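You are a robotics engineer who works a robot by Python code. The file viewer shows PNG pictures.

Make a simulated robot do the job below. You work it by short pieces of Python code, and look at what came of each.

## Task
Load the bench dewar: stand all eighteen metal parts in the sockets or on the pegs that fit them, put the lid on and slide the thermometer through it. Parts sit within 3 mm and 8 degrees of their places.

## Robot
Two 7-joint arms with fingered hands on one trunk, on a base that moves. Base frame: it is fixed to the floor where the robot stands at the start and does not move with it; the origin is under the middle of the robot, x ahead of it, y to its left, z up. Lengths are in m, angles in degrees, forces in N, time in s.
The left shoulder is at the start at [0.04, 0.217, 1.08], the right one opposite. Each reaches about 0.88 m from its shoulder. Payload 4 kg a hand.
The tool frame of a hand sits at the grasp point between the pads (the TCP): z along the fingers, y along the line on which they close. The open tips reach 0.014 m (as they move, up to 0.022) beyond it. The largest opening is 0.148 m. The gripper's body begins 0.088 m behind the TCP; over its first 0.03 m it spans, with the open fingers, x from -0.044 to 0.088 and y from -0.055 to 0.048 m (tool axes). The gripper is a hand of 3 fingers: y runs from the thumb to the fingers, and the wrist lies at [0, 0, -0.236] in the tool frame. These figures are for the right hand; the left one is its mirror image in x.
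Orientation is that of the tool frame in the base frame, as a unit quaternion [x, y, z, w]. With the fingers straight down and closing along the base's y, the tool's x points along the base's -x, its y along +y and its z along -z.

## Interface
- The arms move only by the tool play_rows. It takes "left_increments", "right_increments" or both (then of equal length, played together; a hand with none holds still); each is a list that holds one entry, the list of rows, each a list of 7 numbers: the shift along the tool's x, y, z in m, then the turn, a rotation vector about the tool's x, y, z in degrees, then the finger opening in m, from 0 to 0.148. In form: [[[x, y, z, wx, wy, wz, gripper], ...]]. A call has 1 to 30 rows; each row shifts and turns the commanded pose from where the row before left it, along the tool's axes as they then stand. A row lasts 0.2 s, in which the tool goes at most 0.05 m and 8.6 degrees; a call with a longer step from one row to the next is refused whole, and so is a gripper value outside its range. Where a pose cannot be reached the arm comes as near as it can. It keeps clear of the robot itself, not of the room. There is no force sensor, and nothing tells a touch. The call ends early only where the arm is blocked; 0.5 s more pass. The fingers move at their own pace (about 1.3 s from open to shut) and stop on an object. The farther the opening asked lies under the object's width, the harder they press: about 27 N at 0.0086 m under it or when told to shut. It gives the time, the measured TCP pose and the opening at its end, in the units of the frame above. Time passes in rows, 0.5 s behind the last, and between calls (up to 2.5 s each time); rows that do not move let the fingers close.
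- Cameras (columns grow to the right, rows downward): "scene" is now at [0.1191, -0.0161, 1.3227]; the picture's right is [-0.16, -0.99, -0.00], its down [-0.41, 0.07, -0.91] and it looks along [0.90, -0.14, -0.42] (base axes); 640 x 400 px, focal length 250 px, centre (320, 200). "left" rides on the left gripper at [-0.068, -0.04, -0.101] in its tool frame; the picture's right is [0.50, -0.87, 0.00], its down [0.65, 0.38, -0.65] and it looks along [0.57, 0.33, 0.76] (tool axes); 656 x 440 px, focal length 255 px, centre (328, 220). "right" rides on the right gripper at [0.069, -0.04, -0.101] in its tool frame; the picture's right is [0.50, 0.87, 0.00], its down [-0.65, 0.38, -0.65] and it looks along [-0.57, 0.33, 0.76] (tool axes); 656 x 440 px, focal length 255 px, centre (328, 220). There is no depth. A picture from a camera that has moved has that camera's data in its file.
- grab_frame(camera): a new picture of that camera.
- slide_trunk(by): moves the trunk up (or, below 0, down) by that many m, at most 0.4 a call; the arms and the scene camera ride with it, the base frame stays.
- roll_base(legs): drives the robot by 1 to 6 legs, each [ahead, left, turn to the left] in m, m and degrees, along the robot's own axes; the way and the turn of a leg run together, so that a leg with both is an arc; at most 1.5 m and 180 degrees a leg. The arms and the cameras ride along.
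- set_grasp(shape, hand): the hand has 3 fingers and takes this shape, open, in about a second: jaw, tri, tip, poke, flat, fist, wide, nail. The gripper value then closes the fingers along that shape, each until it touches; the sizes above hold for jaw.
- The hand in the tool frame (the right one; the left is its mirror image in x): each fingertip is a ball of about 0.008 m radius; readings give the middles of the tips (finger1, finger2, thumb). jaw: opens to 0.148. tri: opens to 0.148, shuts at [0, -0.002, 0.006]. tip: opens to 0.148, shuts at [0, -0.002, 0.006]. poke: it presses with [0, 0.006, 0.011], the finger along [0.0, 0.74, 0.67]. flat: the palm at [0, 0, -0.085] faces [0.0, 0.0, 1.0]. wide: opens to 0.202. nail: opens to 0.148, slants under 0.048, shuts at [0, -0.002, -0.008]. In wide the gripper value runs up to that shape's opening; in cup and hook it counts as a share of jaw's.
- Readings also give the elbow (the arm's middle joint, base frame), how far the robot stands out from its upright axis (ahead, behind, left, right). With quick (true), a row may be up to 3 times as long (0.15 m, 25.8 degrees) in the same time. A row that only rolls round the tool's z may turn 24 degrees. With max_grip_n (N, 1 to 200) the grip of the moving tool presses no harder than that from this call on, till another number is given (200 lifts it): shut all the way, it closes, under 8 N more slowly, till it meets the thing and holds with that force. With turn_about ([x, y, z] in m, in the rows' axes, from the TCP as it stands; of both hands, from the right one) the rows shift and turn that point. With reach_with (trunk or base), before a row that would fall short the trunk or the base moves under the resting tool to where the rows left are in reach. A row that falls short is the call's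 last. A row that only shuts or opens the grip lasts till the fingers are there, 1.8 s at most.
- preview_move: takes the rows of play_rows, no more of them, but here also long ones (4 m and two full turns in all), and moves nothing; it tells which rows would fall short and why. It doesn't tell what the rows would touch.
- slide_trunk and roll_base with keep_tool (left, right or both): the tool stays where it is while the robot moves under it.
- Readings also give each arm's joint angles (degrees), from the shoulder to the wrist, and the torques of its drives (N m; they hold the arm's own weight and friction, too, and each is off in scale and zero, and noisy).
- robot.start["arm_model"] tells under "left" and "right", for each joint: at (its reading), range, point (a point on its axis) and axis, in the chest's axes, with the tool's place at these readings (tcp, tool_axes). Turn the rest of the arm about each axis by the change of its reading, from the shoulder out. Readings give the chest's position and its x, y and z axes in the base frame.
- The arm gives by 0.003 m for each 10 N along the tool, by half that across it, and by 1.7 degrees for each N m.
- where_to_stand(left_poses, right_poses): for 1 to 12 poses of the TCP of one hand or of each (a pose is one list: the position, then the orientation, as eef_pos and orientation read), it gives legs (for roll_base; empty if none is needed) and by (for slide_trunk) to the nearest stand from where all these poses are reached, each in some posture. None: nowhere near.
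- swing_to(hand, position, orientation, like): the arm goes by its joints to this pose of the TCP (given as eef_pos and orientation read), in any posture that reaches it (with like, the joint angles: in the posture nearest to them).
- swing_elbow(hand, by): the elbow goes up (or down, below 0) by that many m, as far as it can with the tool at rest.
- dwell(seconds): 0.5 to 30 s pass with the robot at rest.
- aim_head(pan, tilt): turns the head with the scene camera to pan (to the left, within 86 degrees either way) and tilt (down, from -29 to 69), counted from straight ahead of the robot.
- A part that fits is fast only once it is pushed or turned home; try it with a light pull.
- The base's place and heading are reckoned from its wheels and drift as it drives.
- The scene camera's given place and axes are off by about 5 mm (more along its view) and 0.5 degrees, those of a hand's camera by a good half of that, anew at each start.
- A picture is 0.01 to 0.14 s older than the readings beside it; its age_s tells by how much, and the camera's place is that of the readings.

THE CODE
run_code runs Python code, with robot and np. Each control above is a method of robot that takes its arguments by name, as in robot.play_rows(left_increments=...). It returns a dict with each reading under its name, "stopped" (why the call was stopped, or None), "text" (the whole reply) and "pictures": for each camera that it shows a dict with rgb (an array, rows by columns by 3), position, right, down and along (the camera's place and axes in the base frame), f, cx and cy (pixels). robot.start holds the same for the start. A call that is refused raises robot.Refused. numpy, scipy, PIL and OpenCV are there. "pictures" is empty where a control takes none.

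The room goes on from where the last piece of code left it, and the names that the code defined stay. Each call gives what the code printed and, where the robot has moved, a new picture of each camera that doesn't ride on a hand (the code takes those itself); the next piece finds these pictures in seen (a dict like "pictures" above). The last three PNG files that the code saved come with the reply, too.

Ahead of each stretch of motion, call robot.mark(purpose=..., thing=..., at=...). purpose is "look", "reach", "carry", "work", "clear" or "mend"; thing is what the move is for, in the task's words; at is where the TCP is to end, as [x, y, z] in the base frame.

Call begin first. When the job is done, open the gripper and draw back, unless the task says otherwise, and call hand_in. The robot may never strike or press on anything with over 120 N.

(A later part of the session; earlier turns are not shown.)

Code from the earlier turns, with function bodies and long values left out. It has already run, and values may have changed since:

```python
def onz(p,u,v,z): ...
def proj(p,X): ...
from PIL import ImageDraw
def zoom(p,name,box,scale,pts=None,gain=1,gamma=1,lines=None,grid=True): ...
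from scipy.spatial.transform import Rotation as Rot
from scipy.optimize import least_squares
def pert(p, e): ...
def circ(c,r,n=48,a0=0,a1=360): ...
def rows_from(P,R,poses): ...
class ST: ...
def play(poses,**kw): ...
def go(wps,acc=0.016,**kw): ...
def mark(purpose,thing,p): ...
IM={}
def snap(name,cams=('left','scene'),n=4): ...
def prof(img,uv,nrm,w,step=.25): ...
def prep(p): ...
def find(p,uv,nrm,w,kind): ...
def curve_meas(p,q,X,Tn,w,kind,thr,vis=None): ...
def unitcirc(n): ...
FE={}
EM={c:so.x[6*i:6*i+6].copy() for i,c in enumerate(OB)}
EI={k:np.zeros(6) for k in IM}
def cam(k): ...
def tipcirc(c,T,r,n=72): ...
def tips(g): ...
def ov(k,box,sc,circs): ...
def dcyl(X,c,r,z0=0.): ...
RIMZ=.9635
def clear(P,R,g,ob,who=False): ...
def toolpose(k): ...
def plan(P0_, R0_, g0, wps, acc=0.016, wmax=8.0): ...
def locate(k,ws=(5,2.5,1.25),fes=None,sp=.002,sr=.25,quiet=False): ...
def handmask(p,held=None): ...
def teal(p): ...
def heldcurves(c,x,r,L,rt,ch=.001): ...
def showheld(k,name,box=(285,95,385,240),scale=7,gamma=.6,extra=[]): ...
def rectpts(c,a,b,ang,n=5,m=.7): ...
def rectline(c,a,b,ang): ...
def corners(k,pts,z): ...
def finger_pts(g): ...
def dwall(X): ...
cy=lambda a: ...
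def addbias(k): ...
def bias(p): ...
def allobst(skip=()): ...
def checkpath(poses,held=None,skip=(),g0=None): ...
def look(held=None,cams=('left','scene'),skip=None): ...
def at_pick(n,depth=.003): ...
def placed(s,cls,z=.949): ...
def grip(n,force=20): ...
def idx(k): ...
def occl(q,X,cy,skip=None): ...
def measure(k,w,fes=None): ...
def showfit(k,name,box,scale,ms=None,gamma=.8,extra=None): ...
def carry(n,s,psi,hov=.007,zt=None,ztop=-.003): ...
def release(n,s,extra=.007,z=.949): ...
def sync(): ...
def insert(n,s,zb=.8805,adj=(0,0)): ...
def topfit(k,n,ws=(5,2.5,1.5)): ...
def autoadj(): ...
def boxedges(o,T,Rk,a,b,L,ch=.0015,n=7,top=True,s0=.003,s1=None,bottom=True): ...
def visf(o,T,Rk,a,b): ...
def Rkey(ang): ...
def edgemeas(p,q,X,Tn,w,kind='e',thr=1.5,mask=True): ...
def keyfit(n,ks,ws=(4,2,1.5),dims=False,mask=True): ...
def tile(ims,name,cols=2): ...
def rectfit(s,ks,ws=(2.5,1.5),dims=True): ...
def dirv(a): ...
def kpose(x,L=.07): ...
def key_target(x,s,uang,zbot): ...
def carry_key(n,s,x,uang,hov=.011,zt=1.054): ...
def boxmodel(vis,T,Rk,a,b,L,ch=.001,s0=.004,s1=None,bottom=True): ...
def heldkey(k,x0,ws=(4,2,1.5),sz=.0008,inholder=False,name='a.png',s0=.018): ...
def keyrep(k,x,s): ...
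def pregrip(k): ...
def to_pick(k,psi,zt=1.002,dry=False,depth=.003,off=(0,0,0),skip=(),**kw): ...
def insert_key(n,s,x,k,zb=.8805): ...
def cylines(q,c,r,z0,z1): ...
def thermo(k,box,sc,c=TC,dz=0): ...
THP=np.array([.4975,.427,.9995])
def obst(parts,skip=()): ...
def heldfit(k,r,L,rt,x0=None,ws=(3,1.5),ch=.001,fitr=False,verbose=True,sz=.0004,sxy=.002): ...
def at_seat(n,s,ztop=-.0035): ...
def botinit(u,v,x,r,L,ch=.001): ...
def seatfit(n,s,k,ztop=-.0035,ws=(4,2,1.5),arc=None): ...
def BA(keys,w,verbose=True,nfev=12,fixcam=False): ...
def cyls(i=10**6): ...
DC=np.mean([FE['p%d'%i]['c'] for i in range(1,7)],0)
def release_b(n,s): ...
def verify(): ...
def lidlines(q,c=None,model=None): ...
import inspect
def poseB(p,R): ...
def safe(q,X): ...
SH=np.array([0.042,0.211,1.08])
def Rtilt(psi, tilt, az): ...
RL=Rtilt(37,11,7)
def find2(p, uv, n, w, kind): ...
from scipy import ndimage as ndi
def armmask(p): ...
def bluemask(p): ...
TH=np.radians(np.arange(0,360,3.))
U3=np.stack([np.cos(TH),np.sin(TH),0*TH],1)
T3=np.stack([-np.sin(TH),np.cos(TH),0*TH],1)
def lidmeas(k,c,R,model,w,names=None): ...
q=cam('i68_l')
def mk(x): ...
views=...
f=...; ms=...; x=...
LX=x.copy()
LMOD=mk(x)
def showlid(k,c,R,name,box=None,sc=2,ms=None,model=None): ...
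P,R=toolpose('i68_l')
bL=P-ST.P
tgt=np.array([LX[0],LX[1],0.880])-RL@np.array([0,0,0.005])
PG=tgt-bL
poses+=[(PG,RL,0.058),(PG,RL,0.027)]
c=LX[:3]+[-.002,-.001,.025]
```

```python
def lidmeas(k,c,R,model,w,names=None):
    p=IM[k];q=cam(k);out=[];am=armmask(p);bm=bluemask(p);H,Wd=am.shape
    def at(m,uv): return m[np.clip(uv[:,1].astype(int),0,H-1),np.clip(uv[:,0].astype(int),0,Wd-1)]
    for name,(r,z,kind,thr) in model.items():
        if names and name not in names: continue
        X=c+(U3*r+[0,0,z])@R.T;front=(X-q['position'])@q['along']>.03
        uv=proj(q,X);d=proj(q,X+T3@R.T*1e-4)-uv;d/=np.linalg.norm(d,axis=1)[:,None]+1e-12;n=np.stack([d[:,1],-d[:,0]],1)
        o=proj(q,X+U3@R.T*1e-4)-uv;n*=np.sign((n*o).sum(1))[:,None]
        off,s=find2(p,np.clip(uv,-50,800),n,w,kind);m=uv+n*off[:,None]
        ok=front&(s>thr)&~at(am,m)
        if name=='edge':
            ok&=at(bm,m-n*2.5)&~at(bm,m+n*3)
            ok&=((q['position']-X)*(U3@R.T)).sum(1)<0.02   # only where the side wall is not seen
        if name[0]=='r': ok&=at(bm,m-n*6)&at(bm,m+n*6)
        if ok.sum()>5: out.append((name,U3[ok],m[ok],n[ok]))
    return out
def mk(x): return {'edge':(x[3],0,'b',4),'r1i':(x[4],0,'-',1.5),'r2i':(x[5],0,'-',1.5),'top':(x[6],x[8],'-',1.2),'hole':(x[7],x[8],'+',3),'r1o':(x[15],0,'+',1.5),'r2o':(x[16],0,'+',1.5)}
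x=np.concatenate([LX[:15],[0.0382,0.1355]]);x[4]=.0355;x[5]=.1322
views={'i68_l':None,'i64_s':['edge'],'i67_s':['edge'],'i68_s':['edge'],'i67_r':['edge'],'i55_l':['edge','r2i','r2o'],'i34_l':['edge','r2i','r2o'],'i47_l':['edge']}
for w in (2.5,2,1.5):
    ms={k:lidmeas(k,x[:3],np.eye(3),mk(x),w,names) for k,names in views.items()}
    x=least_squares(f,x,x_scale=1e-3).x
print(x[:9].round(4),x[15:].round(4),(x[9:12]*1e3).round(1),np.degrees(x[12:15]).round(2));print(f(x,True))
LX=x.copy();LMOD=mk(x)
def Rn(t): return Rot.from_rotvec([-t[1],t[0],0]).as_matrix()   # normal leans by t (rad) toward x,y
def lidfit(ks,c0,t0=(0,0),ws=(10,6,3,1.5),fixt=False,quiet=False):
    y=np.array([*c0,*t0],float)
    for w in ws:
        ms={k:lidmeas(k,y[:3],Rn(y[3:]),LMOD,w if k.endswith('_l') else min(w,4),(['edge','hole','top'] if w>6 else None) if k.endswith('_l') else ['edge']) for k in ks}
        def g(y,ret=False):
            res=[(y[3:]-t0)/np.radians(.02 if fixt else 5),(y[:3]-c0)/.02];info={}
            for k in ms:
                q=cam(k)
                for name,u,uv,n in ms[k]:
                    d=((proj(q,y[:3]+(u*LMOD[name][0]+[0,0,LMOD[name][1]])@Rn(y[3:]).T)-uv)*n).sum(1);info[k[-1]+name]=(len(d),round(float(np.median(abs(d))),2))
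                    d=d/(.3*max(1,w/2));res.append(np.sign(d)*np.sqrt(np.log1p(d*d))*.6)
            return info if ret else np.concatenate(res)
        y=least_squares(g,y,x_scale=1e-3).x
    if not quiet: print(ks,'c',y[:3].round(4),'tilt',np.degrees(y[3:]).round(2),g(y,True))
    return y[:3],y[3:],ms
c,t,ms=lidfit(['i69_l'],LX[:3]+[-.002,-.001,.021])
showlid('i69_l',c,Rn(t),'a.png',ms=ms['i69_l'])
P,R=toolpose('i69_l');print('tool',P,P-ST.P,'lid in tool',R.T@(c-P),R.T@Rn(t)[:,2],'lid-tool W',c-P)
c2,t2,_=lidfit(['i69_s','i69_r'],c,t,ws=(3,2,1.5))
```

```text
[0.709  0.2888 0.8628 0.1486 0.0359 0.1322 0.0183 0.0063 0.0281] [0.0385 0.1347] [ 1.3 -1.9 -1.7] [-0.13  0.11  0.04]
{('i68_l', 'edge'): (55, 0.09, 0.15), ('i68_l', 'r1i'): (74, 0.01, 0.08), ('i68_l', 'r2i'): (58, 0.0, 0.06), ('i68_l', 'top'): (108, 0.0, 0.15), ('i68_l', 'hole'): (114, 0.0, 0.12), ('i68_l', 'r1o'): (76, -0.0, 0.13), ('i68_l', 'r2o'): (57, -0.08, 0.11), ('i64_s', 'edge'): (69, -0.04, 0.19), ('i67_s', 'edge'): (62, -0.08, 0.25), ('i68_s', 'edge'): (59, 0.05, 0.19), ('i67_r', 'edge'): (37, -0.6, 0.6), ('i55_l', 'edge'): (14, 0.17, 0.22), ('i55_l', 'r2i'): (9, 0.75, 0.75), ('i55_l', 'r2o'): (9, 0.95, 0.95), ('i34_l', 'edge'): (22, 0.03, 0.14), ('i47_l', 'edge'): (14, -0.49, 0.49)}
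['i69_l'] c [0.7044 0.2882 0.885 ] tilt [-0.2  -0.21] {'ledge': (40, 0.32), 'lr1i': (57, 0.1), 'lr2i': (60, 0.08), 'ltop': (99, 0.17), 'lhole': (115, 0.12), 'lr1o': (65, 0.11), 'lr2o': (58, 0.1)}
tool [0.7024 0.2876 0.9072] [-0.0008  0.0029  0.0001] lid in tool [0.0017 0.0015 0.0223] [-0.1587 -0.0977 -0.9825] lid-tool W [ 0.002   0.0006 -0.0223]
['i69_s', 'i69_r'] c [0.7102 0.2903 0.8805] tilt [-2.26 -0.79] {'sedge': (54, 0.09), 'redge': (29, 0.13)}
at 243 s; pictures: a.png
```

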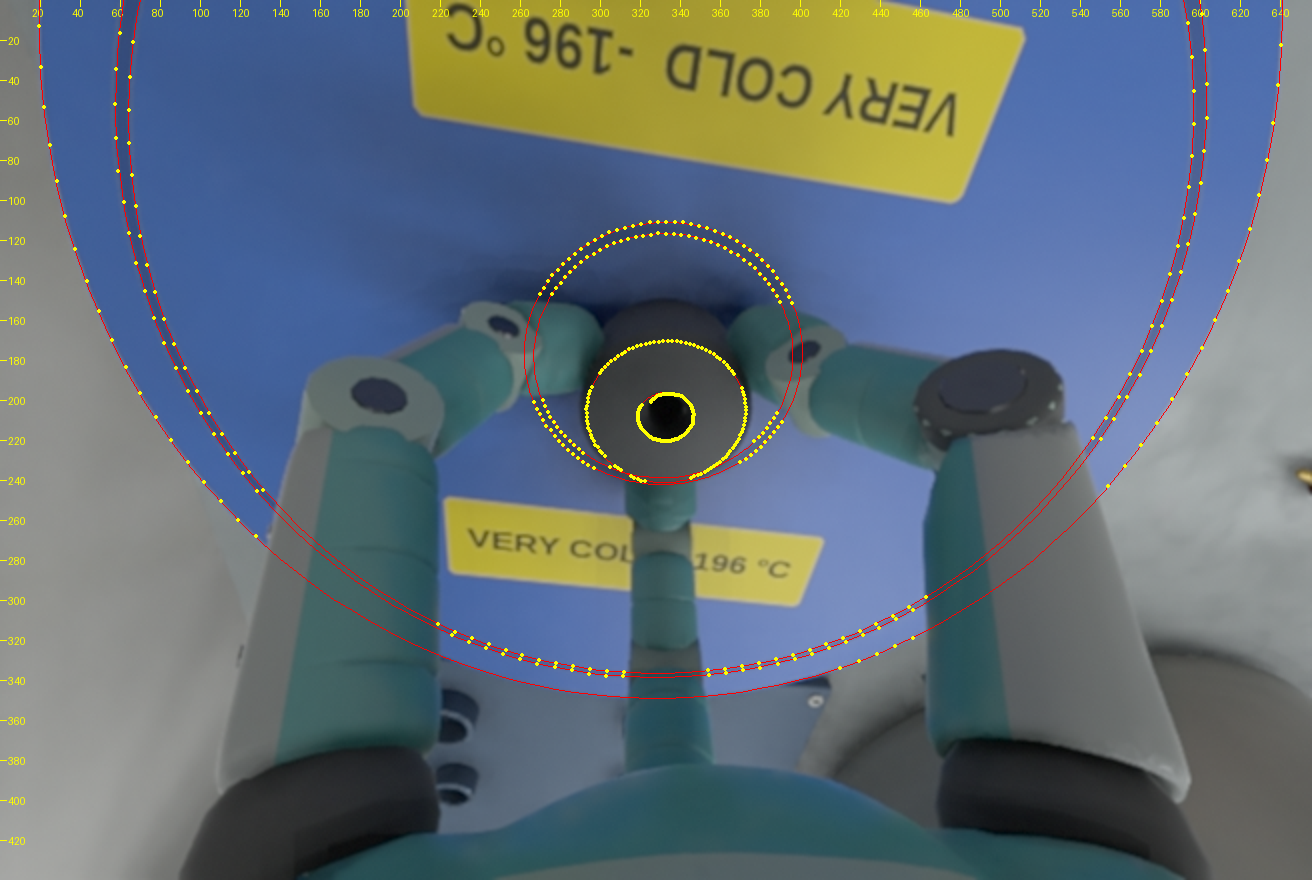

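```python
for k in ['i69_r','i68_r','i67_r']:
    EI[k]=np.zeros(6);IM[k]['ms']=locate(k,ws=(3,2,1.25))
off=c-P
bD=bias(np.array([DC[0],DC[1],0.97]));print('bias',bD,'RIMZ',RIMZ,DC)
bD=bD+[0,0,-.001]
hov=np.array([DC[0],DC[1],RIMZ+.010+.0128])-off
PH=hov-bD;print(PH)
wps=[dict(p=[0.692,0.276,0.975],v=.03,b=.02),dict(p=[0.668,0.250,1.032],v=.035,b=.035),dict(p=[PH[0]+.004,PH[1]+.004,1.028],v=.04,b=.02),dict(p=PH,v=.008)]
poses=plan(ST.P,ST.R,ST.g,wps,acc=.011);print(len(poses))
for p,R,g in poses:
    cc=p+bD+off;print(p.round(4),'d %.3f'%np.linalg.norm(p-R[:,2]*.236-SH),'gap to dewar %.3f'%(np.hypot(*(cc[:2]-DC[:2]))-.299),'bottom over rim %.3f'%(cc[2]-.0128-RIMZ),'thermo %.3f'%(np.hypot(*(cc[:2]-THP[:2]))-.167))
print(robot.preview_move(left_increments=[rows_from(ST.P,ST.R,poses)])['text'])
```

```text
i69_r EI [0.4 1.3 0.9] [0.15 0.05 0.  ] n 14 361 mad 0.16
i68_r EI [0.8 1.2 0.1] [0.15 0.06 0.02] n 14 358 mad 0.15
i67_r EI [0.6 1.  0.2] [0.14 0.09 0.02] n 13 324 mad 0.14
bias [0.0003 0.0029 0.0027] RIMZ 0.9635 [0.4262 0.0073 0.937 ]
[0.424  0.0038 1.0069]
19
[0.7018 0.2836 0.9158] d 0.622 gap to dewar 0.095 bottom over rim -0.081 thermo 0.082
[0.6987 0.2813 0.9343] d 0.621 gap to dewar 0.092 bottom over rim -0.063 thermo 0.081
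[0.6942 0.2776 0.9613] d 0.621 gap to dewar 0.086 bottom over rim -0.036 thermo 0.080
[0.686  0.2695 0.9892] d 0.618 gap to dewar 0.074 bottom over rim -0.008 thermo 0.078
[0.6729 0.2554 1.0164] d 0.611 gap to dewar 0.055 bottom over rim 0.020 thermo 0.078
[0.652  0.2339 1.0309] d 0.594 gap to dewar 0.025 bottom over rim 0.034 thermo 0.079
[0.6253 0.2069 1.0313] d 0.569 gap to dewar -0.013 bottom over rim 0.034 thermo 0.086
[0.5983 0.1797 1.0308] d 0.544 gap to dewar -0.051 bottom over rim 0.034 thermo 0.098
[0.5714 0.1525 1.0304] d 0.522 gap to dewar -0.090 bottom over rim 0.034 thermo 0.114
[0.5445 0.1254 1.0299] d 0.501 gap to dewar -0.128 bottom over rim 0.033 thermo 0.135
[0.5176 0.0982 1.0295] d 0.482 gap to dewar -0.166 bottom over rim 0.033 thermo 0.159
[0.4906 0.071  1.029 ] d 0.466 gap to dewar -0.204 bottom over rim 0.032 thermo 0.186
[0.466  0.0461 1.0286] d 0.453 gap to dewar -0.239 bottom over rim 0.032 thermo 0.212
[0.4482 0.0282 1.0283] d 0.446 gap to dewar -0.265 bottom over rim 0.031 thermo 0.231
[0.4376 0.0174 1.0276] d 0.441 gap to dewar -0.280 bottom over rim 0.031 thermo 0.243
[0.4323 0.0122 1.0249] d 0.439 gap to dewar -0.287 bottom over rim 0.028 thermo 0.249
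[0.4282 0.008  1.02  ] d 0.435 gap to dewar -0.293 bottom over rim 0.023 thermo 0.254
[0.4255 0.0053 1.0134] d 0.432 gap to dewar -0.297 bottom over rim 0.017 thermo 0.257
[0.424  0.0038 1.0069] d 0.429 gap to dewar -0.299 bottom over rim 0.010 thermo 0.259
every row is in reach
left fingertips at the last pose, as now bent (base frame): [[0.907, -0.446, 1.005], [0.866, -0.451, 0.999], [0.89, -0.486, 1.005]]
at 243 s; pictures: scene
```

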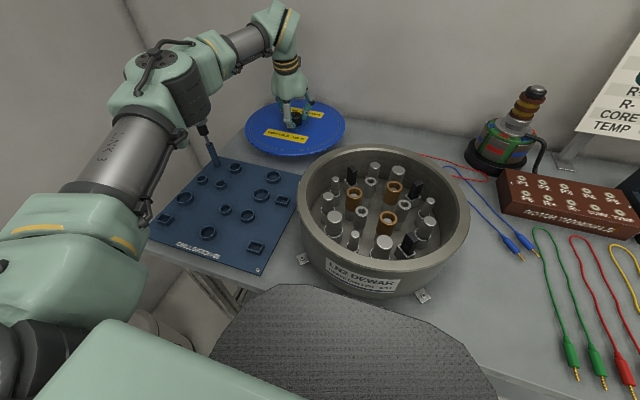

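```python
mark('carry','lid',hov-[0,0,.0185])
play(poses)
snap('i70',('left','scene','right'),4)
for k in ['i70_l','i70_s','i70_r']: EI[k]=np.zeros(6)
import cv2
def register(k,kref,boxes,z=0.87):
    """pose of k from static background patches of kref (same camera, almost the same place)"""
    g0=cv2.cvtColor(np.asarray(IM[kref]['rgb']).astype('uint8'),cv2.COLOR_RGB2GRAY);g1=cv2.cvtColor(np.asarray(IM[k]['rgb']).astype('uint8'),cv2.COLOR_RGB2GRAY)
    g1=np.clip(g1*(np.median(g0)/np.median(g1)),0,255).astype('uint8')
    m=np.zeros_like(g0)
    for b in boxes: m[b[1]:b[3],b[0]:b[2]]=255
    p0=cv2.goodFeaturesToTrack(g0,200,.02,5,mask=m)
    p1,st,_=cv2.calcOpticalFlowPyrLK(g0,g1,p0,None,winSize=(13,13),maxLevel=1,criteria=(3,50,1e-3))
    ok=st[:,0]>0;p0=p0[ok,0]+.5;p1=p1[ok,0]+.5
    q0=cam(kref);X=np.array([onz(q0,u,v,z) for u,v in p0])
    # start from the reference camera itself
    def g(e):
        d=(proj(pert(q0,e),X)-p1).ravel()/.1
        return np.concatenate([e/np.array([.001]*3+[np.radians(.3)]*3),np.sign(d)*np.sqrt(np.log1p(d*d))])
    e=least_squares(g,np.zeros(6),x_scale=1e-3).x;q1=pert(q0,e)
    def h(ei):
        q=pert(pert(IM[k],ei),EM[IM[k]['cam']]);return np.concatenate([q[n]-q1[n] for n in('position','right','down','along')])
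    EI[k]=least_squares(h,np.zeros(6),x_scale=1e-3).x
    print(k,'n',len(p0),'move',(e[:3]*1e3).round(2),np.degrees(e[3:]).round(3),'mad %.3f'%np.median(abs(proj(q1,X)-p1)),'EI',(EI[k][:3]*1e3).round(1),np.degrees(EI[k][3:]).round(2))
SB=[(150,185,285,280),(490,170,635,240),(490,240,635,395),(290,250,312,268),(410,288,435,305)]
RB=[(0,0,330,85),(175,110,300,215),(420,72,442,95),(340,180,358,197),(565,140,645,245)]
register('i70_s','i69_s',SB);register('i70_r','i69_r',RB)
c,t,ms=lidfit(['i70_l'],hov)
P,R=toolpose('i70_l');print('tool',P,P-ST.P,'lid in tool',R.T@(c-P),R.T@Rn(t)[:,2],'lid-tool W',c-P)
c2,t2,ms2=lidfit(['i70_s','i70_r'],c,t,ws=(3,2,1.5),fixt=True)
showlid('i70_l',c,Rn(t),'a.png',ms=ms['i70_l'])
showlid('i70_s',c2,Rn(t2),'b.png',(280,120,500,310),6,ms=ms2['i70_s'])
showlid('i70_r',c2,Rn(t2),'c.png',(340,70,580,290),5,ms=ms2['i70_r'])
```

```text
rows 19 t 248.6 stop None P [0.4255 0.006  1.0095] err mm [1.5 2.2 2.6] yaw 36.9 rot err [-0.05  0.11 -0.07] grip 0.034 q [107.6, 15.1, -79.8, 109.8, -123.6, 124.8, -0.8] chest z 1.0799
i70_s n 143 move [ 0.94  0.54 -1.48] [ 0.083 -0.029  0.038] mad 0.093 EI [ 0.3 -0.4  0.1] [-0.07 -0.01  0.03]
i70_r n 111 move [-1.24 -0.33 -0.13] [0.03  0.043 0.051] mad 0.050 EI [ 0.2  0.8 -0.8] [0.17 0.05 0.04]
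['i70_l'] c [0.4302 0.0071 1.0205] tilt [-1.87  5.92] {'lr1i': (8, 0.87), 'lr2i': (16, 0.33), 'ltop': (21, 0.85), 'lhole': (26, 0.35), 'lr1o': (13, 0.68)}
tool [0.4249 0.0077 1.0109] [0.001  0.0039 0.0041] lid in tool [-0.0053 -0.0044 -0.0084] [-0.1996  0.0067 -0.9799] lid-tool W [ 0.0052 -0.0005  0.0095]
['i70_s', 'i70_r'] c [0.4302 0.0071 1.0205] tilt [-1.87  5.92] {}
at 249 s; pictures: scene, a.png, b.png, c.png
```

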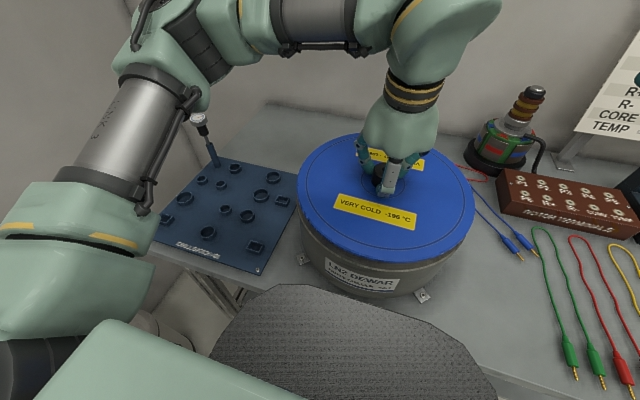

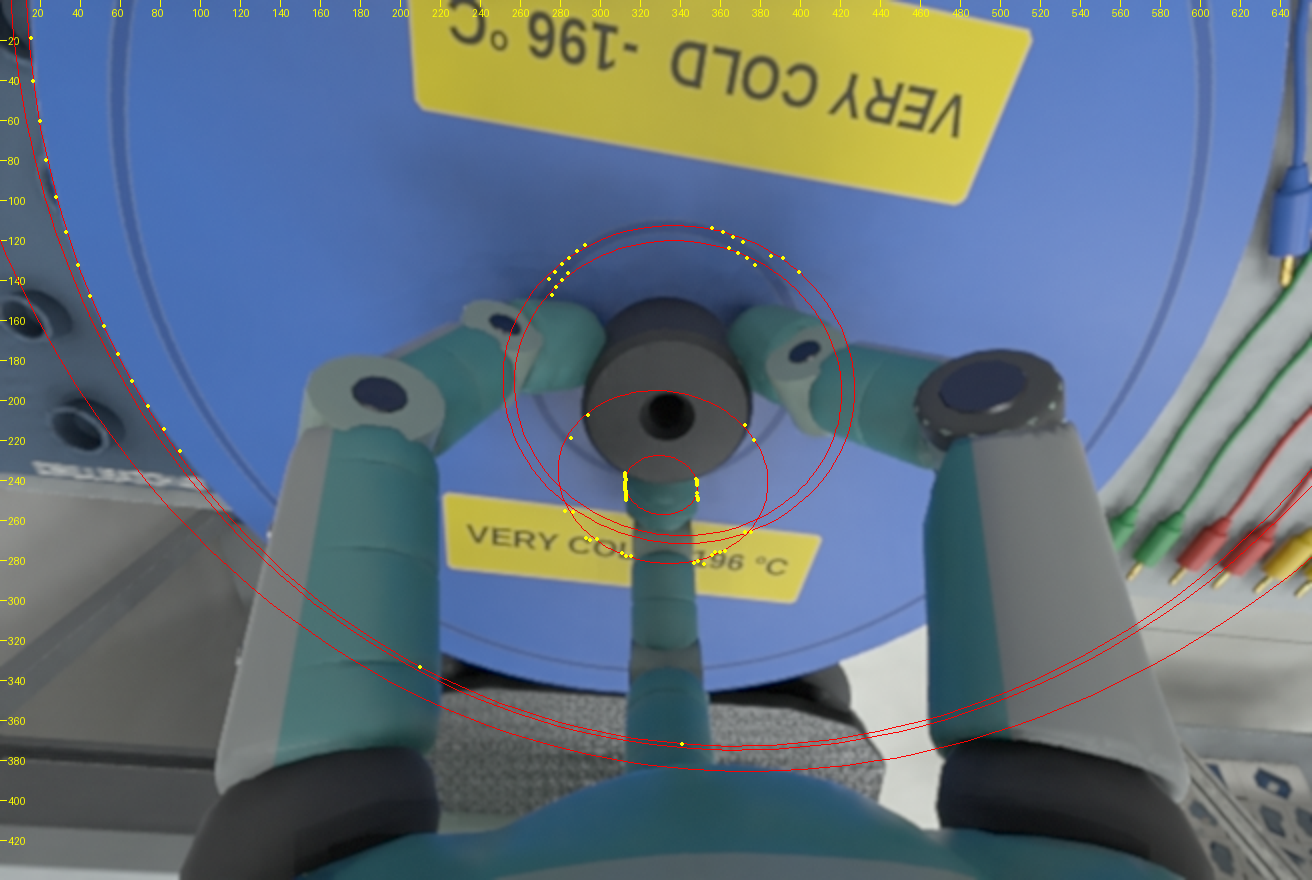

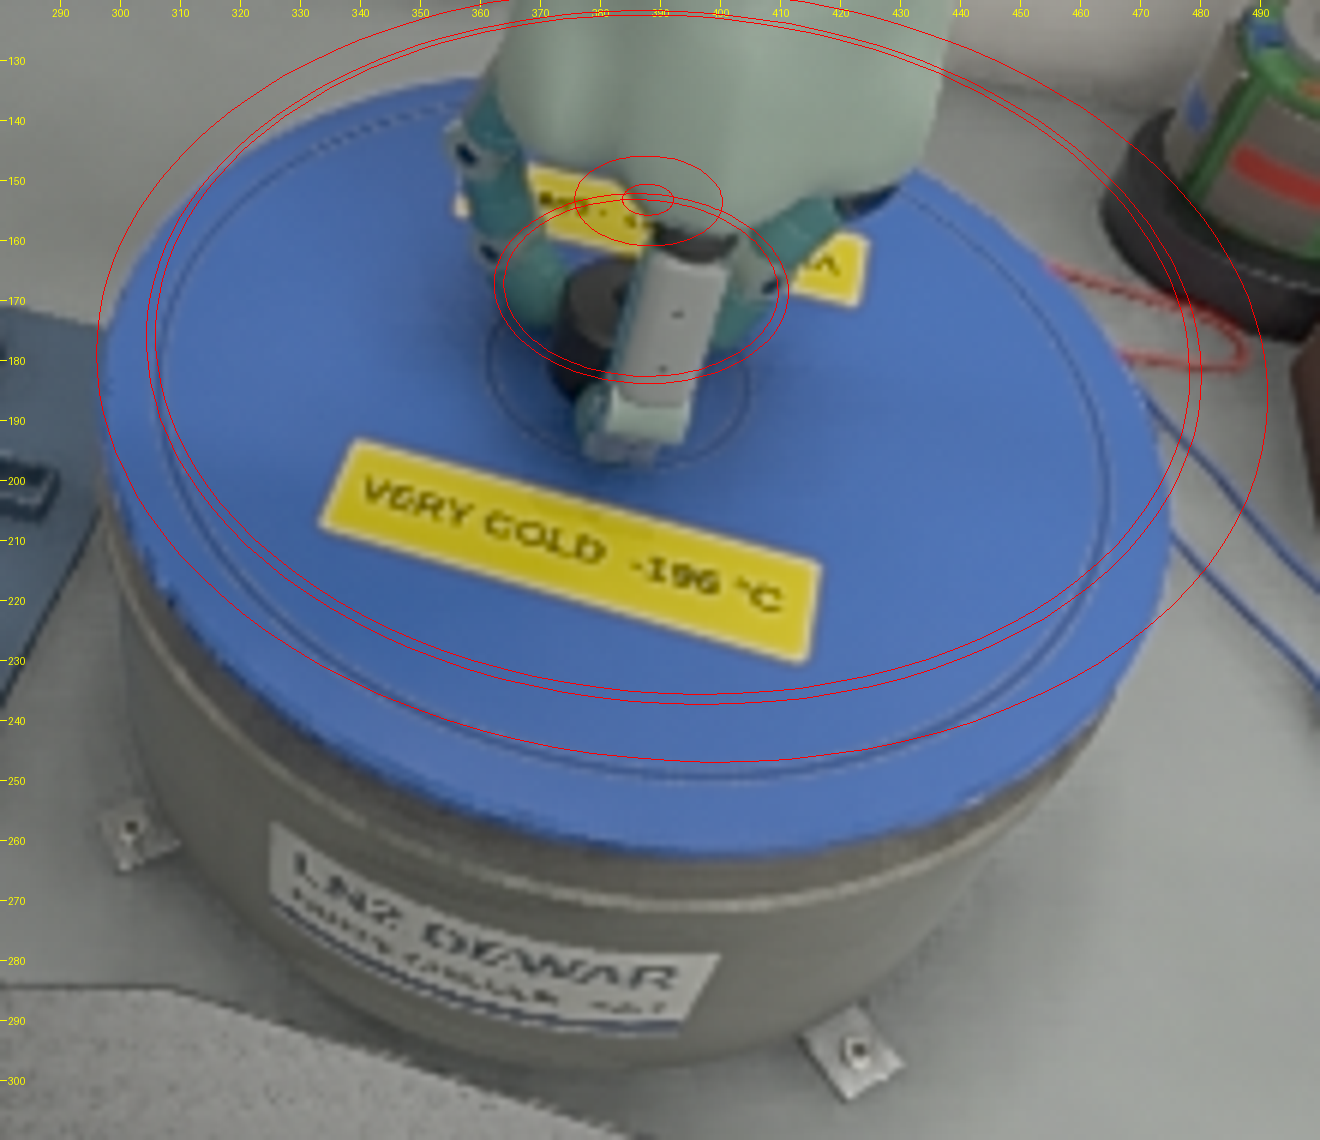

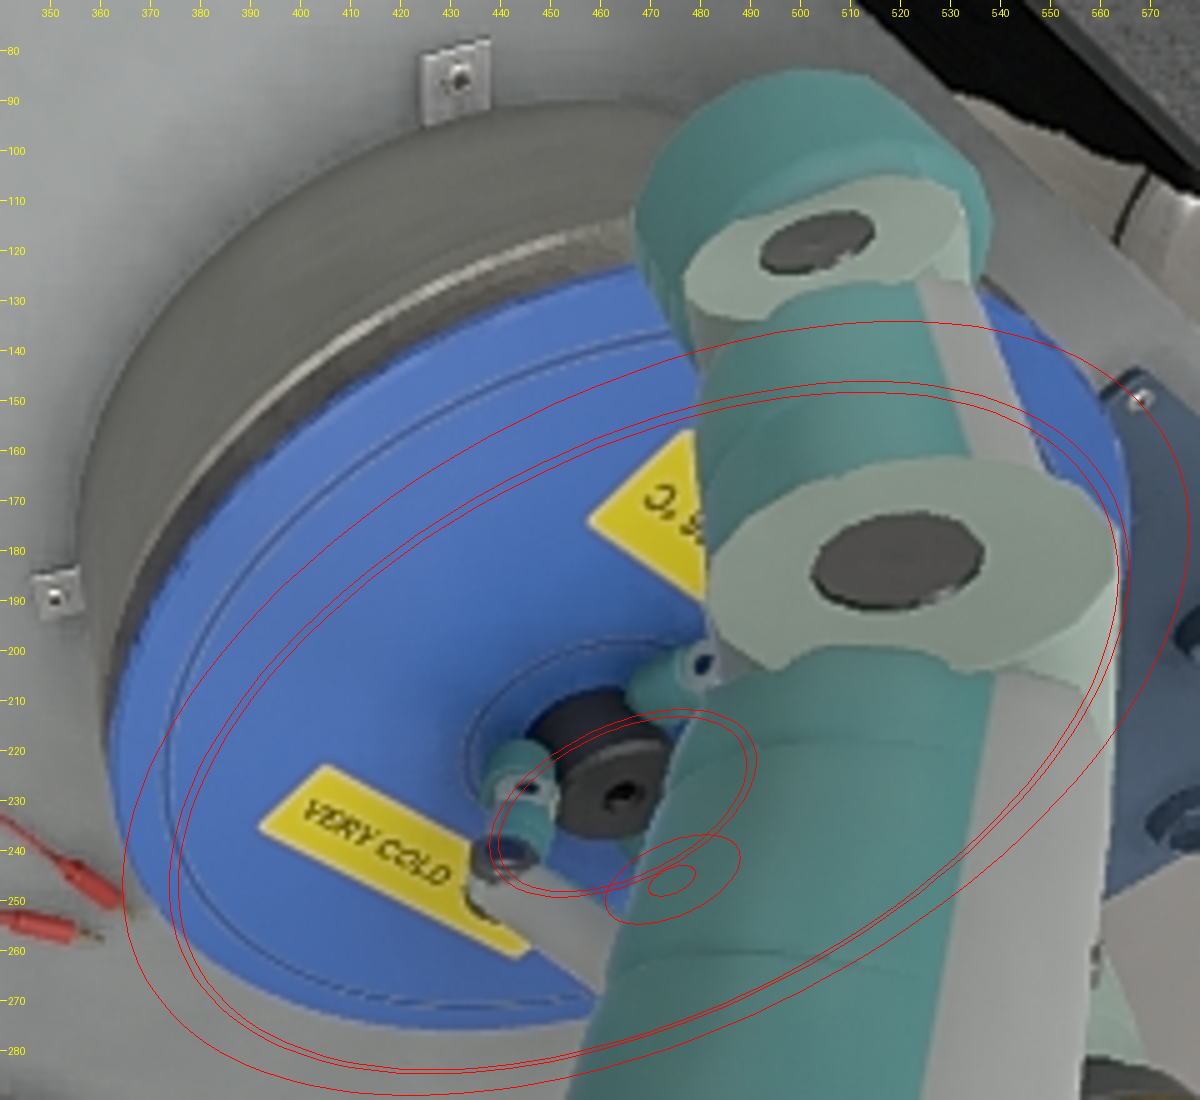

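```python
c,t,ms=lidfit(['i70_l'],P+off,ws=(4,2.5,1.5))
print('tool',P,P-ST.P,'lid in tool',R.T@(c-P),R.T@Rn(t)[:,2],'lid-tool W',c-P)
c2,t2,ms2=lidfit(['i70_s','i70_r'],c,t,ws=(3,2,1.5),fixt=True)
def ringfit(ks,c0,t0,fixt=True):
    y=np.array([*c0,*t0],float);M={'r2':(.13345,0,'d',1.5),'r1':(.0372,0,'d',1.5),'edge':LMOD['edge']}
    for w in (2.5,1.5,1.25):
        ms={k:lidmeas(k,y[:3],Rn(y[3:]),M,w) for k in ks}
        def g(y,ret=False):
            res=[(y[3:]-t0)/np.radians(.02 if fixt else 5),(y[:3]-c0)/.02];info={}
            for k in ms:
                q=cam(k)
                for name,u,uv,n in ms[k]:
                    d=((proj(q,y[:3]+(u*M[name][0])@Rn(y[3:]).T)-uv)*n).sum(1);info[k[-1]+name]=(len(d),round(float(np.median(d)),2),round(float(np.median(abs(d))),2))
                    d=d/(.3*max(1,w/2));res.append(np.sign(d)*np.sqrt(np.log1p(d*d))*.6)
            return info if ret else np.concatenate(res)
        y=least_squares(g,y,x_scale=1e-3).x
    print(ks,'c',y[:3].round(4),'tilt',np.degrees(y[3:]).round(2),g(y,True));return y[:3],y[3:],ms
for ks in (['i70_s'],['i70_r'],['i70_s','i70_r']): ringfit(ks,c,t)
c3,t3,ms3=ringfit(['i70_s','i70_r'],c,t,False)
# the rim in the pictures before the lid came
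def rimfit(ks):
    y=np.array([DC[0],DC[1],RIMZ,.132,.148])
    for w in (2,1.25):
        ms=[]
        for k in ks:
            q=cam(k);am=armmask(IM[k])
            for j in (3,4):
                X=y[:3]+U3*y[j];ok,uv,n,wt=edgemeas(IM[k],q,X,T3,w,'e',3,mask=am);ms.append((q,j,U3[ok],uv[ok],n[ok]))
        def g(y):
            d=np.concatenate([((proj(q,y[:3]+u*y[j])-uv)*n).sum(1) for q,j,u,uv,n in ms])/.3;return np.sign(d)*np.sqrt(np.log1p(d*d))
        y=least_squares(g,y,x_scale=1e-3).x
    print('rim',ks,y.round(4));return y
rimfit(['i69_s','i69_r']);rimfit(['i68_s','i68_r']);rimfit(['i35_l','i0_l','i67_l'])
print('mean of sockets',np.mean([FE[n]['c'] for n in ['p1','p2','p3','p4','p5','p6']],0))
showlid('i70_s',c3,Rn(t3),'b.png',(280,120,500,310),6,ms=ms3['i70_s'])
showlid('i70_r',c3,Rn(t3),'c.png',(340,70,580,290),5,ms=ms3['i70_r'])
```

```text
['i70_l'] c [0.4274 0.0081 0.9886] tilt [-1.02 -0.5 ] {'ledge': (40, 0.5), 'lr1i': (59, 0.09), 'lr2i': (60, 0.1), 'ltop': (100, 0.16), 'lhole': (118, 0.16), 'lr1o': (67, 0.11), 'lr2o': (59, 0.08)}
tool [0.4249 0.0077 1.0109] [0.001  0.0039 0.0041] lid in tool [0.0015 0.0011 0.0224] [-0.1449 -0.0921 -0.9851] lid-tool W [ 0.0024  0.0004 -0.0224]
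['i70_s', 'i70_r'] c [0.429  0.0077 0.986 ] tilt [-1.02 -0.5 ] {'sedge': (52, 0.2), 'redge': (40, 0.39)}
['i70_s'] c [0.4352 0.0071 0.9831] tilt [-1.02 -0.51] {'sr2': (84, 0.02, 0.05), 'sr1': (58, -0.0, 0.06), 'sedge': (50, -0.09, 0.21)}
['i70_r'] c [0.4306 0.014  0.9836] tilt [-1.02 -0.5 ] {'rr2': (50, 0.04, 0.05), 'rr1': (45, -0.0, 0.09), 'redge': (38, -0.1, 0.21)}
['i70_s', 'i70_r'] c [0.427  0.009  0.9883] tilt [-1.01 -0.5 ] {'sr2': (43, 0.26, 0.33), 'sr1': (37, -0.06, 0.89), 'sedge': (49, 0.11, 0.29), 'rr2': (39, 0.83, 0.83), 'rr1': (44, 0.37, 0.41), 'redge': (37, 0.25, 0.29)}
['i70_s', 'i70_r'] c [0.4285 0.0089 0.9896] tilt [ 0.58 -0.35] {'sr2': (65, 0.58, 0.58), 'sr1': (61, 0.28, 0.63), 'sedge': (48, 0.34, 0.45), 'rr2': (47, 0.74, 0.74), 'rr1': (43, -0.26, 0.3), 'redge': (37, -0.03, 0.26)}
rim ['i69_s', 'i69_r'] [0.4262 0.0072 0.9635 0.1324 0.1478]
rim ['i68_s', 'i68_r'] [0.4263 0.0073 0.9634 0.1324 0.1479]
rim ['i35_l', 'i0_l', 'i67_l'] [0.4264 0.0073 0.963  0.1323 0.1475]
mean of sockets [0.4262 0.0073 0.937 ]
at 249 s; pictures: b.png, c.png
```

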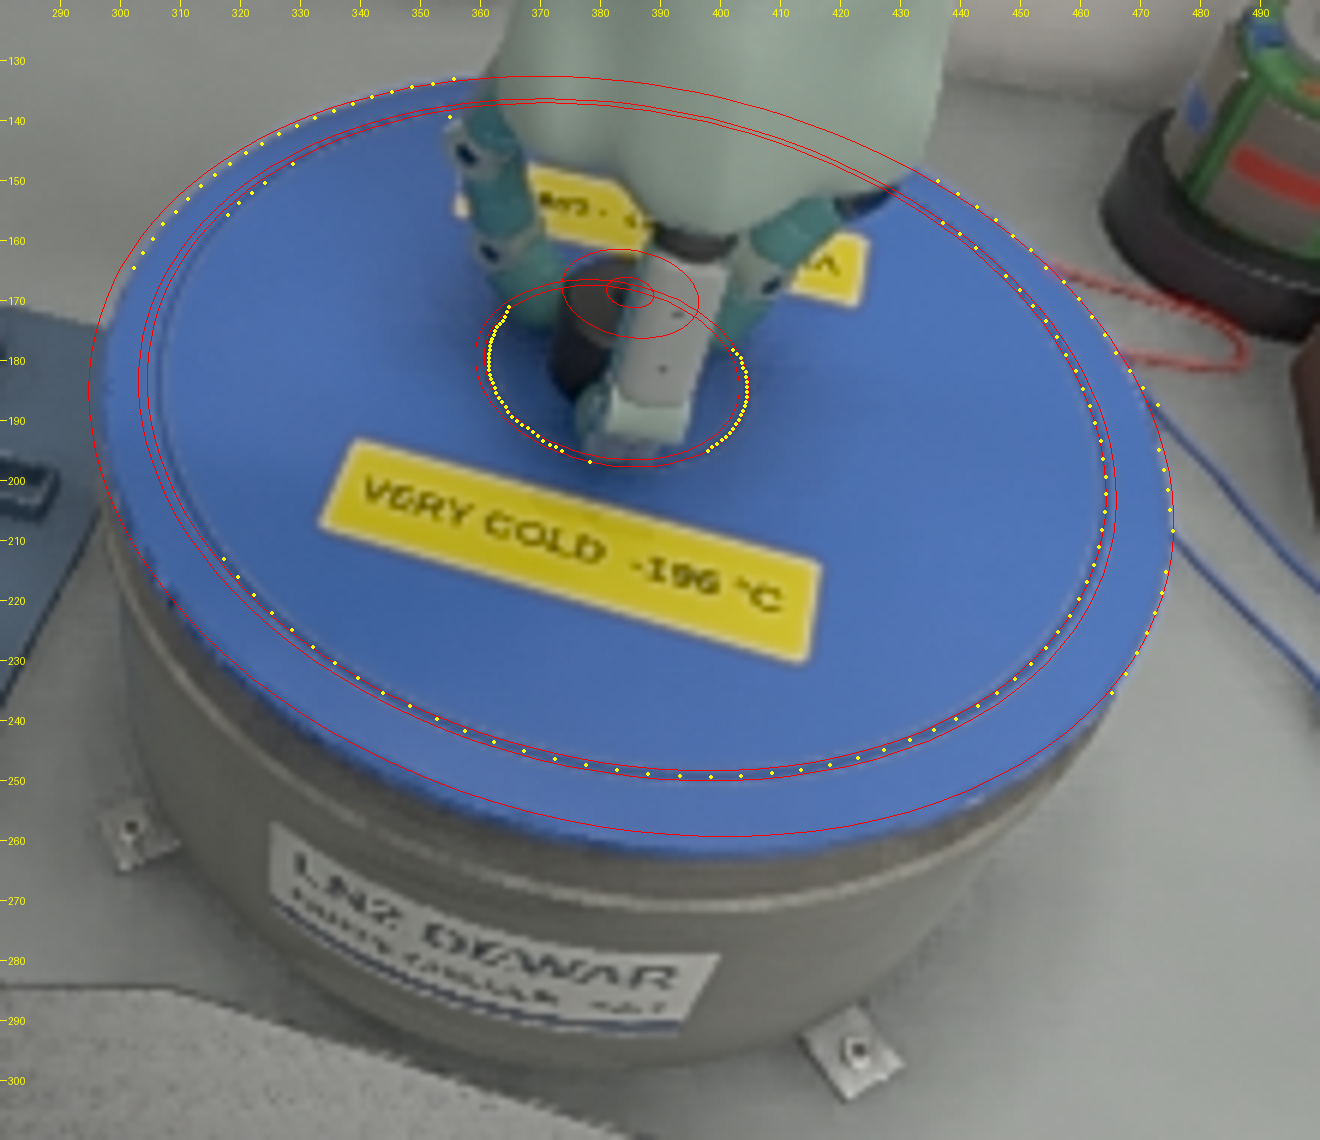

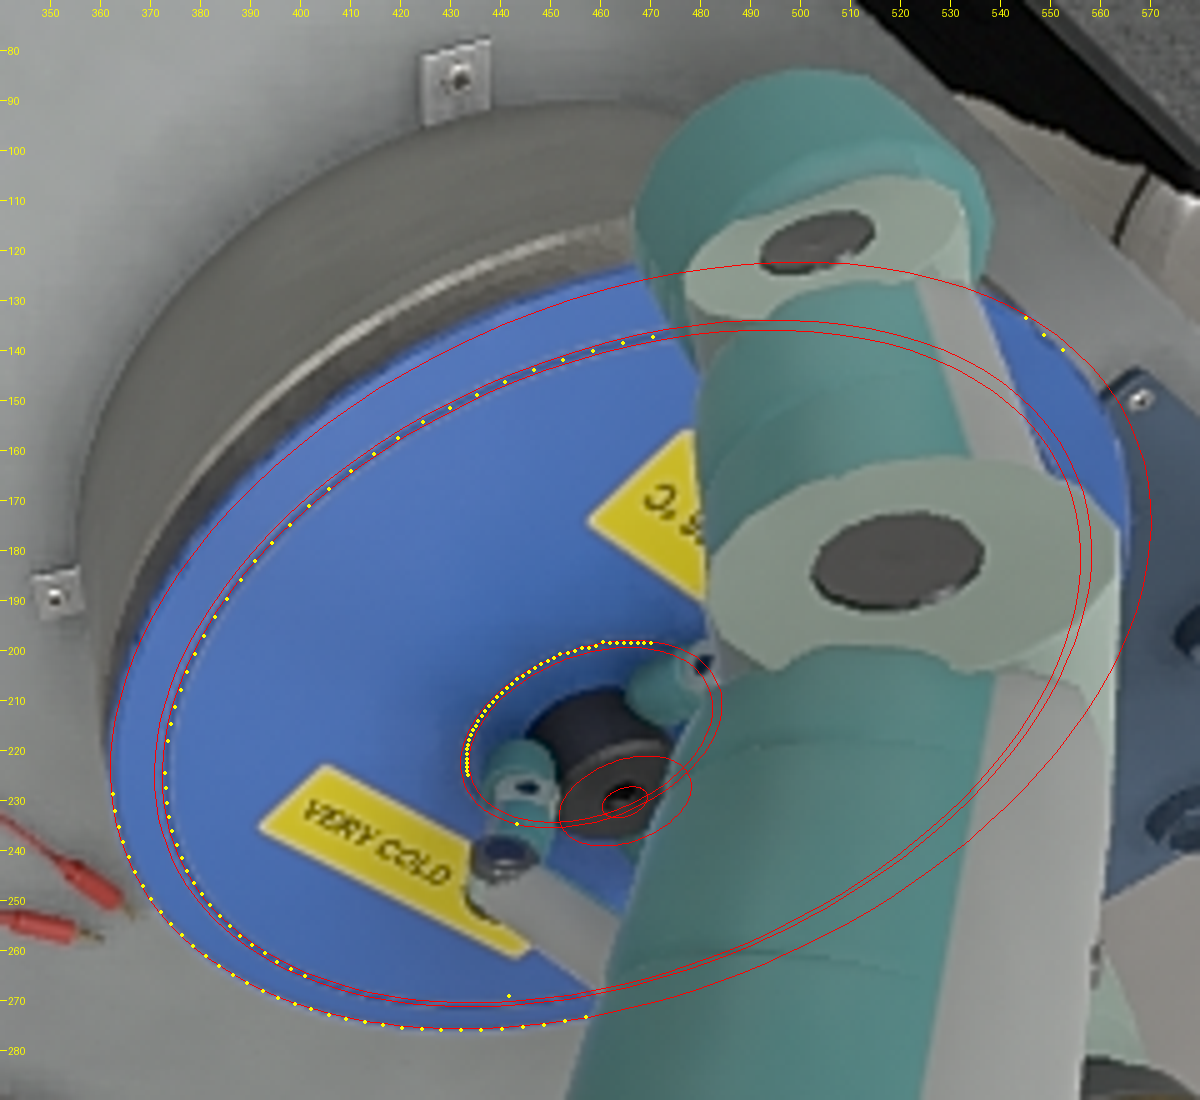

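```python
def ringfit2(ks,c0,t0,fixt=True,rr=(.131,.0365,.146),fixr=False):
    y=np.array([*c0,*t0,*rr],float)
    MM=lambda y:{'r2':(y[5],0,'d',1.5),'r1':(y[6],0,'d',1.5),'edge':(y[7],0,'b',4)}
    for w in (3,2,1.25):
        ms={k:lidmeas(k,y[:3],Rn(y[3:5]),MM(y),w) for k in ks}
        def g(y,ret=False):
            M=MM(y);res=[(y[3:5]-t0)/np.radians(.02 if fixt else 5),(y[:3]-c0)/.02,(y[5:]-rr)/(1e-5 if fixr else .01)];info={}
            for k in ms:
                q=cam(k)
                for name,u,uv,n in ms[k]:
                    d=((proj(q,y[:3]+(u*M[name][0])@Rn(y[3:5]).T)-uv)*n).sum(1);info[k[-1]+name]=(len(d),round(float(np.median(d)),2),round(float(np.median(abs(d))),2))
                    d=d/(.3*max(1,w/2));res.append(np.sign(d)*np.sqrt(np.log1p(d*d))*.6*(.4 if name=='edge' else 1))
            return info if ret else np.concatenate(res)
        y=least_squares(g,y,x_scale=1e-3).x
    print(ks,'c',y[:3].round(4),'tilt',np.degrees(y[3:5]).round(2),'r',y[5:].round(4),g(y,True));return y,ms
y,ms3=ringfit2(['i70_s','i70_r'],c,t);y2,_=ringfit2(['i70_s','i70_r'],c,t,False)
y0,_=ringfit2(['i67_s','i67_r'],LX[:3]+[-.002,-.001,.003],(0,0),rr=y[5:],fixr=True)
zoom(IM['i70_s'],'b.png',(290,200,400,290),11,gamma=.6)
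zoom(IM['i70_r'],'c.png',(350,105,470,230),9,gamma=.6)
```

```text
['i70_s', 'i70_r'] c [0.4279 0.0073 0.99  ] tilt [-1.02 -0.5 ] r [0.1305 0.0363 0.146 ] {'sr2': (84, -0.0, 0.05), 'sr1': (58, -0.03, 0.08), 'sedge': (52, 0.22, 0.33), 'rr2': (50, 0.0, 0.06), 'rr1': (45, 0.02, 0.07), 'redge': (41, 0.03, 0.23)}
['i70_s', 'i70_r'] c [0.4279 0.0073 0.99  ] tilt [-1.02 -0.5 ] r [0.1305 0.0363 0.146 ] {'sr2': (84, -0.0, 0.05), 'sr1': (58, -0.03, 0.08), 'sedge': (52, 0.22, 0.33), 'rr2': (50, 0.0, 0.06), 'rr1': (45, 0.02, 0.07), 'redge': (41, 0.03, 0.23)}
['i67_s', 'i67_r'] c [0.7114 0.2916 0.8635] tilt [-0.  0.] r [0.1305 0.0363 0.146 ] {'sr2': (22, 0.05, 0.3), 'sr1': (32, 0.31, 0.57), 'sedge': (62, 0.01, 0.14), 'rr2': (15, 0.41, 0.41), 'rr1': (13, -0.02, 0.23), 'redge': (36, -0.05, 0.09)}
at 249 s; pictures: b.png, c.png
```

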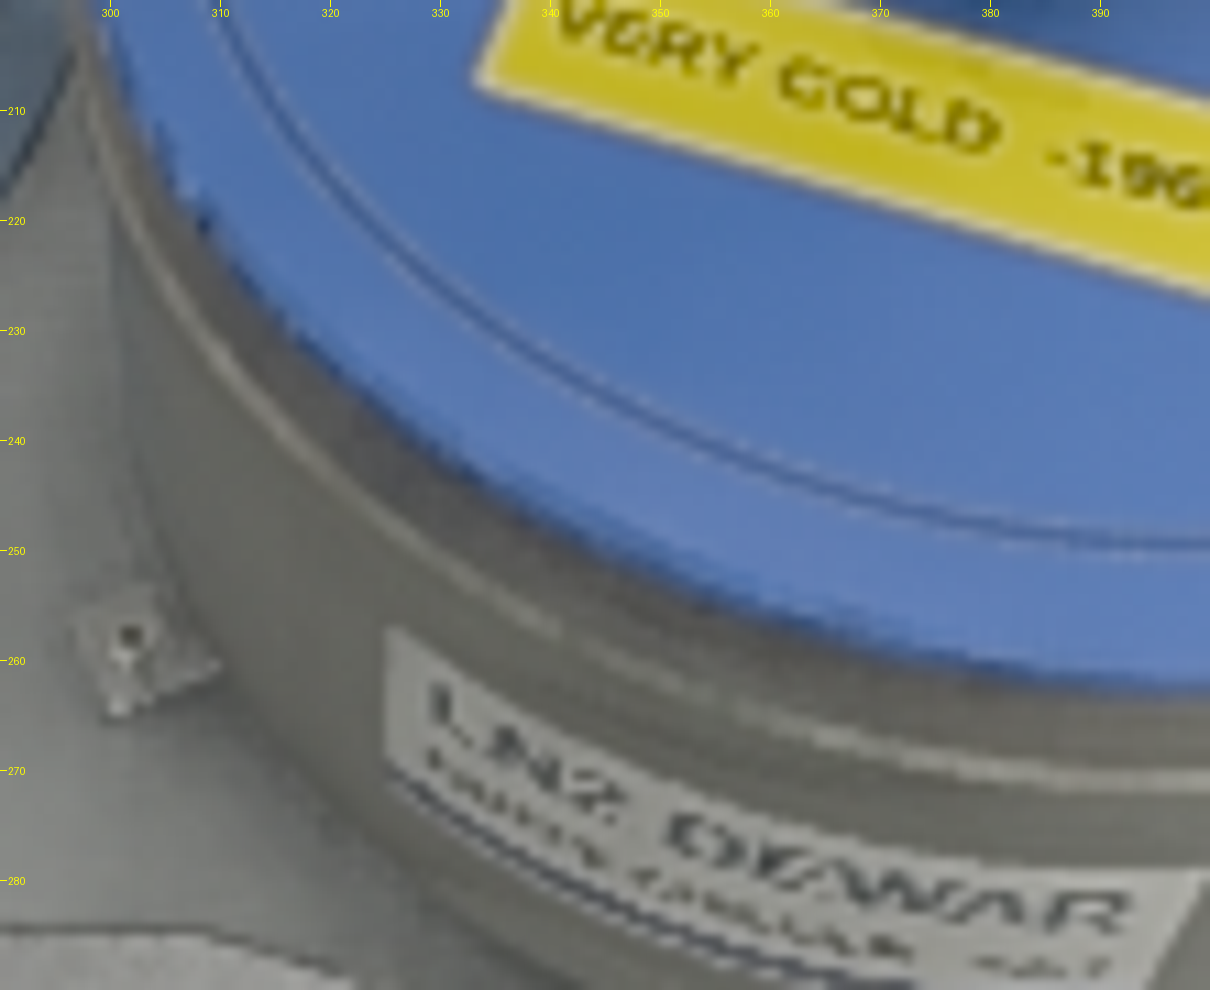

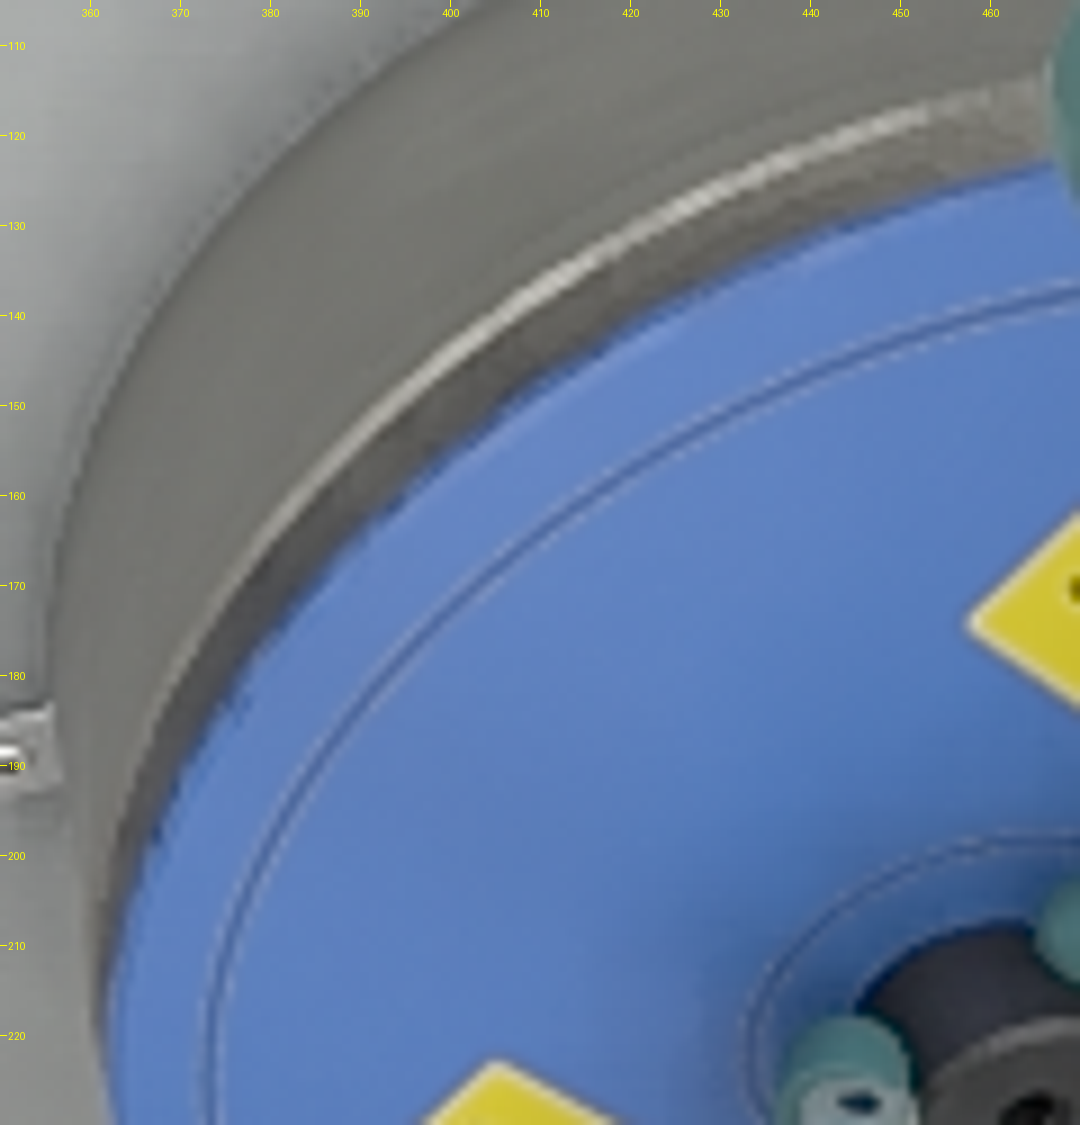

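```python
s=0.1305/.13345
LMOD={k:(r*s,z*s,kd,th) for k,(r,z,kd,th) in LMOD.items()};RR=y[5:].copy()
c,t,ms=lidfit(['i70_l'],y[:3],y[3:5],ws=(4,2.5,1.5));off=c-P;print('off',off)
dR=Rn(-y[3:5]);RL2=dR@ST.R
dp=np.array([DC[0]-y[0],DC[1]-y[1],0])-(dR@off-off);print(dp)
P1=ST.P+dp
mark('carry','lid',np.array([DC[0],DC[1],.969])-dR@off)
go([dict(p=P1+[0,0,-.006],R=RL2,v=.004,b=.002),dict(p=P1+[0,0,-.021],v=.004)],acc=.006)
snap('i71',('left','scene','right'),4)
for k in ['i71_l','i71_s','i71_r']: EI[k]=np.zeros(6)
register('i71_s','i69_s',SB);register('i71_r','i69_r',RB)
P,R=toolpose('i71_l');c,t,ms=lidfit(['i71_l'],P+off,ws=(6,4,2.5,1.5))
print('tool',P,P-ST.P,'lid in tool',R.T@(c-P),R.T@Rn(t)[:,2],'lid-tool W',c-P)
y,ms3=ringfit2(['i71_s','i71_r'],c,t,False,rr=RR,fixr=True)
print(ST.last['left_fingertips'],ST.last['left_joint torques'])
zoom(IM['i71_s'],'b.png',(280,120,500,310),6,gamma=.6)
zoom(IM['i71_r'],'c.png',(340,70,580,290),5,gamma=.6)
```

```text
['i70_l'] c [0.4285 0.0083 0.9915] tilt [-1.02 -0.5 ] {'ledge': (40, 0.5), 'lr1i': (59, 0.09), 'lr2i': (60, 0.1), 'ltop': (100, 0.16), 'lhole': (118, 0.16), 'lr1o': (67, 0.11), 'lr2o': (59, 0.08)}
off [ 0.0036  0.0006 -0.0194]
[-0.0013  0.0002  0.0001]
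rows 6 t 250.4 stop None P [0.4229 0.0073 0.9909] err mm [0.2 3.4 5. ] yaw 37.0 rot err [ 0.04 -0.07  0.01] grip 0.0342 q [105.1, 15.4, -80.3, 111.1, -124.3, 123.5, 0.8] chest z 1.0799
i71_s n 143 move [ 0.84  0.7  -2.05] [ 0.093 -0.025  0.042] mad 0.089 EI [ 0.2 -0.5 -0.1] [-0.08 -0.01  0.03]
i71_r n 111 move [-1.29 -0.56 -0.5 ] [0.019 0.042 0.05 ] mad 0.049 EI [ 0.3  0.9 -1. ] [0.18 0.05 0.04]
['i71_l'] c [0.4262 0.0074 0.9702] tilt [-0.11 -0.04] {'ledge': (37, 0.66), 'lr1i': (57, 0.1), 'lr2i': (60, 0.08), 'ltop': (101, 0.19), 'lhole': (117, 0.16), 'lr1o': (66, 0.13), 'lr2o': (58, 0.09)}
tool [0.4228 0.0069 0.9893] [0.0002 0.003  0.0034] lid in tool [-0.0001  0.0001  0.0194] [-0.1485 -0.0922 -0.9846] lid-tool W [ 0.0034  0.0005 -0.0191]
['i71_s', 'i71_r'] c [0.4262 0.0072 0.9713] tilt [-0.03  0.01] r [0.1305 0.0363 0.146 ] {'sr2': (83, -0.02, 0.05), 'sr1': (58, -0.01, 0.06), 'sedge': (49, 0.19, 0.29), 'rr2': (51, -0.02, 0.07), 'rr1': (46, -0.0, 0.08), 'redge': (42, 0.06, 0.22)}
[[-0.0223, 0.0126, 0.0048], [0.0191, 0.0123, 0.0053], [-0.0002, -0.025, 0.0069]] [11.25, 1.08, 4.09, -0.98, 0.32, 0.2, -0.09]
at 250 s; pictures: scene, b.png, c.png
```

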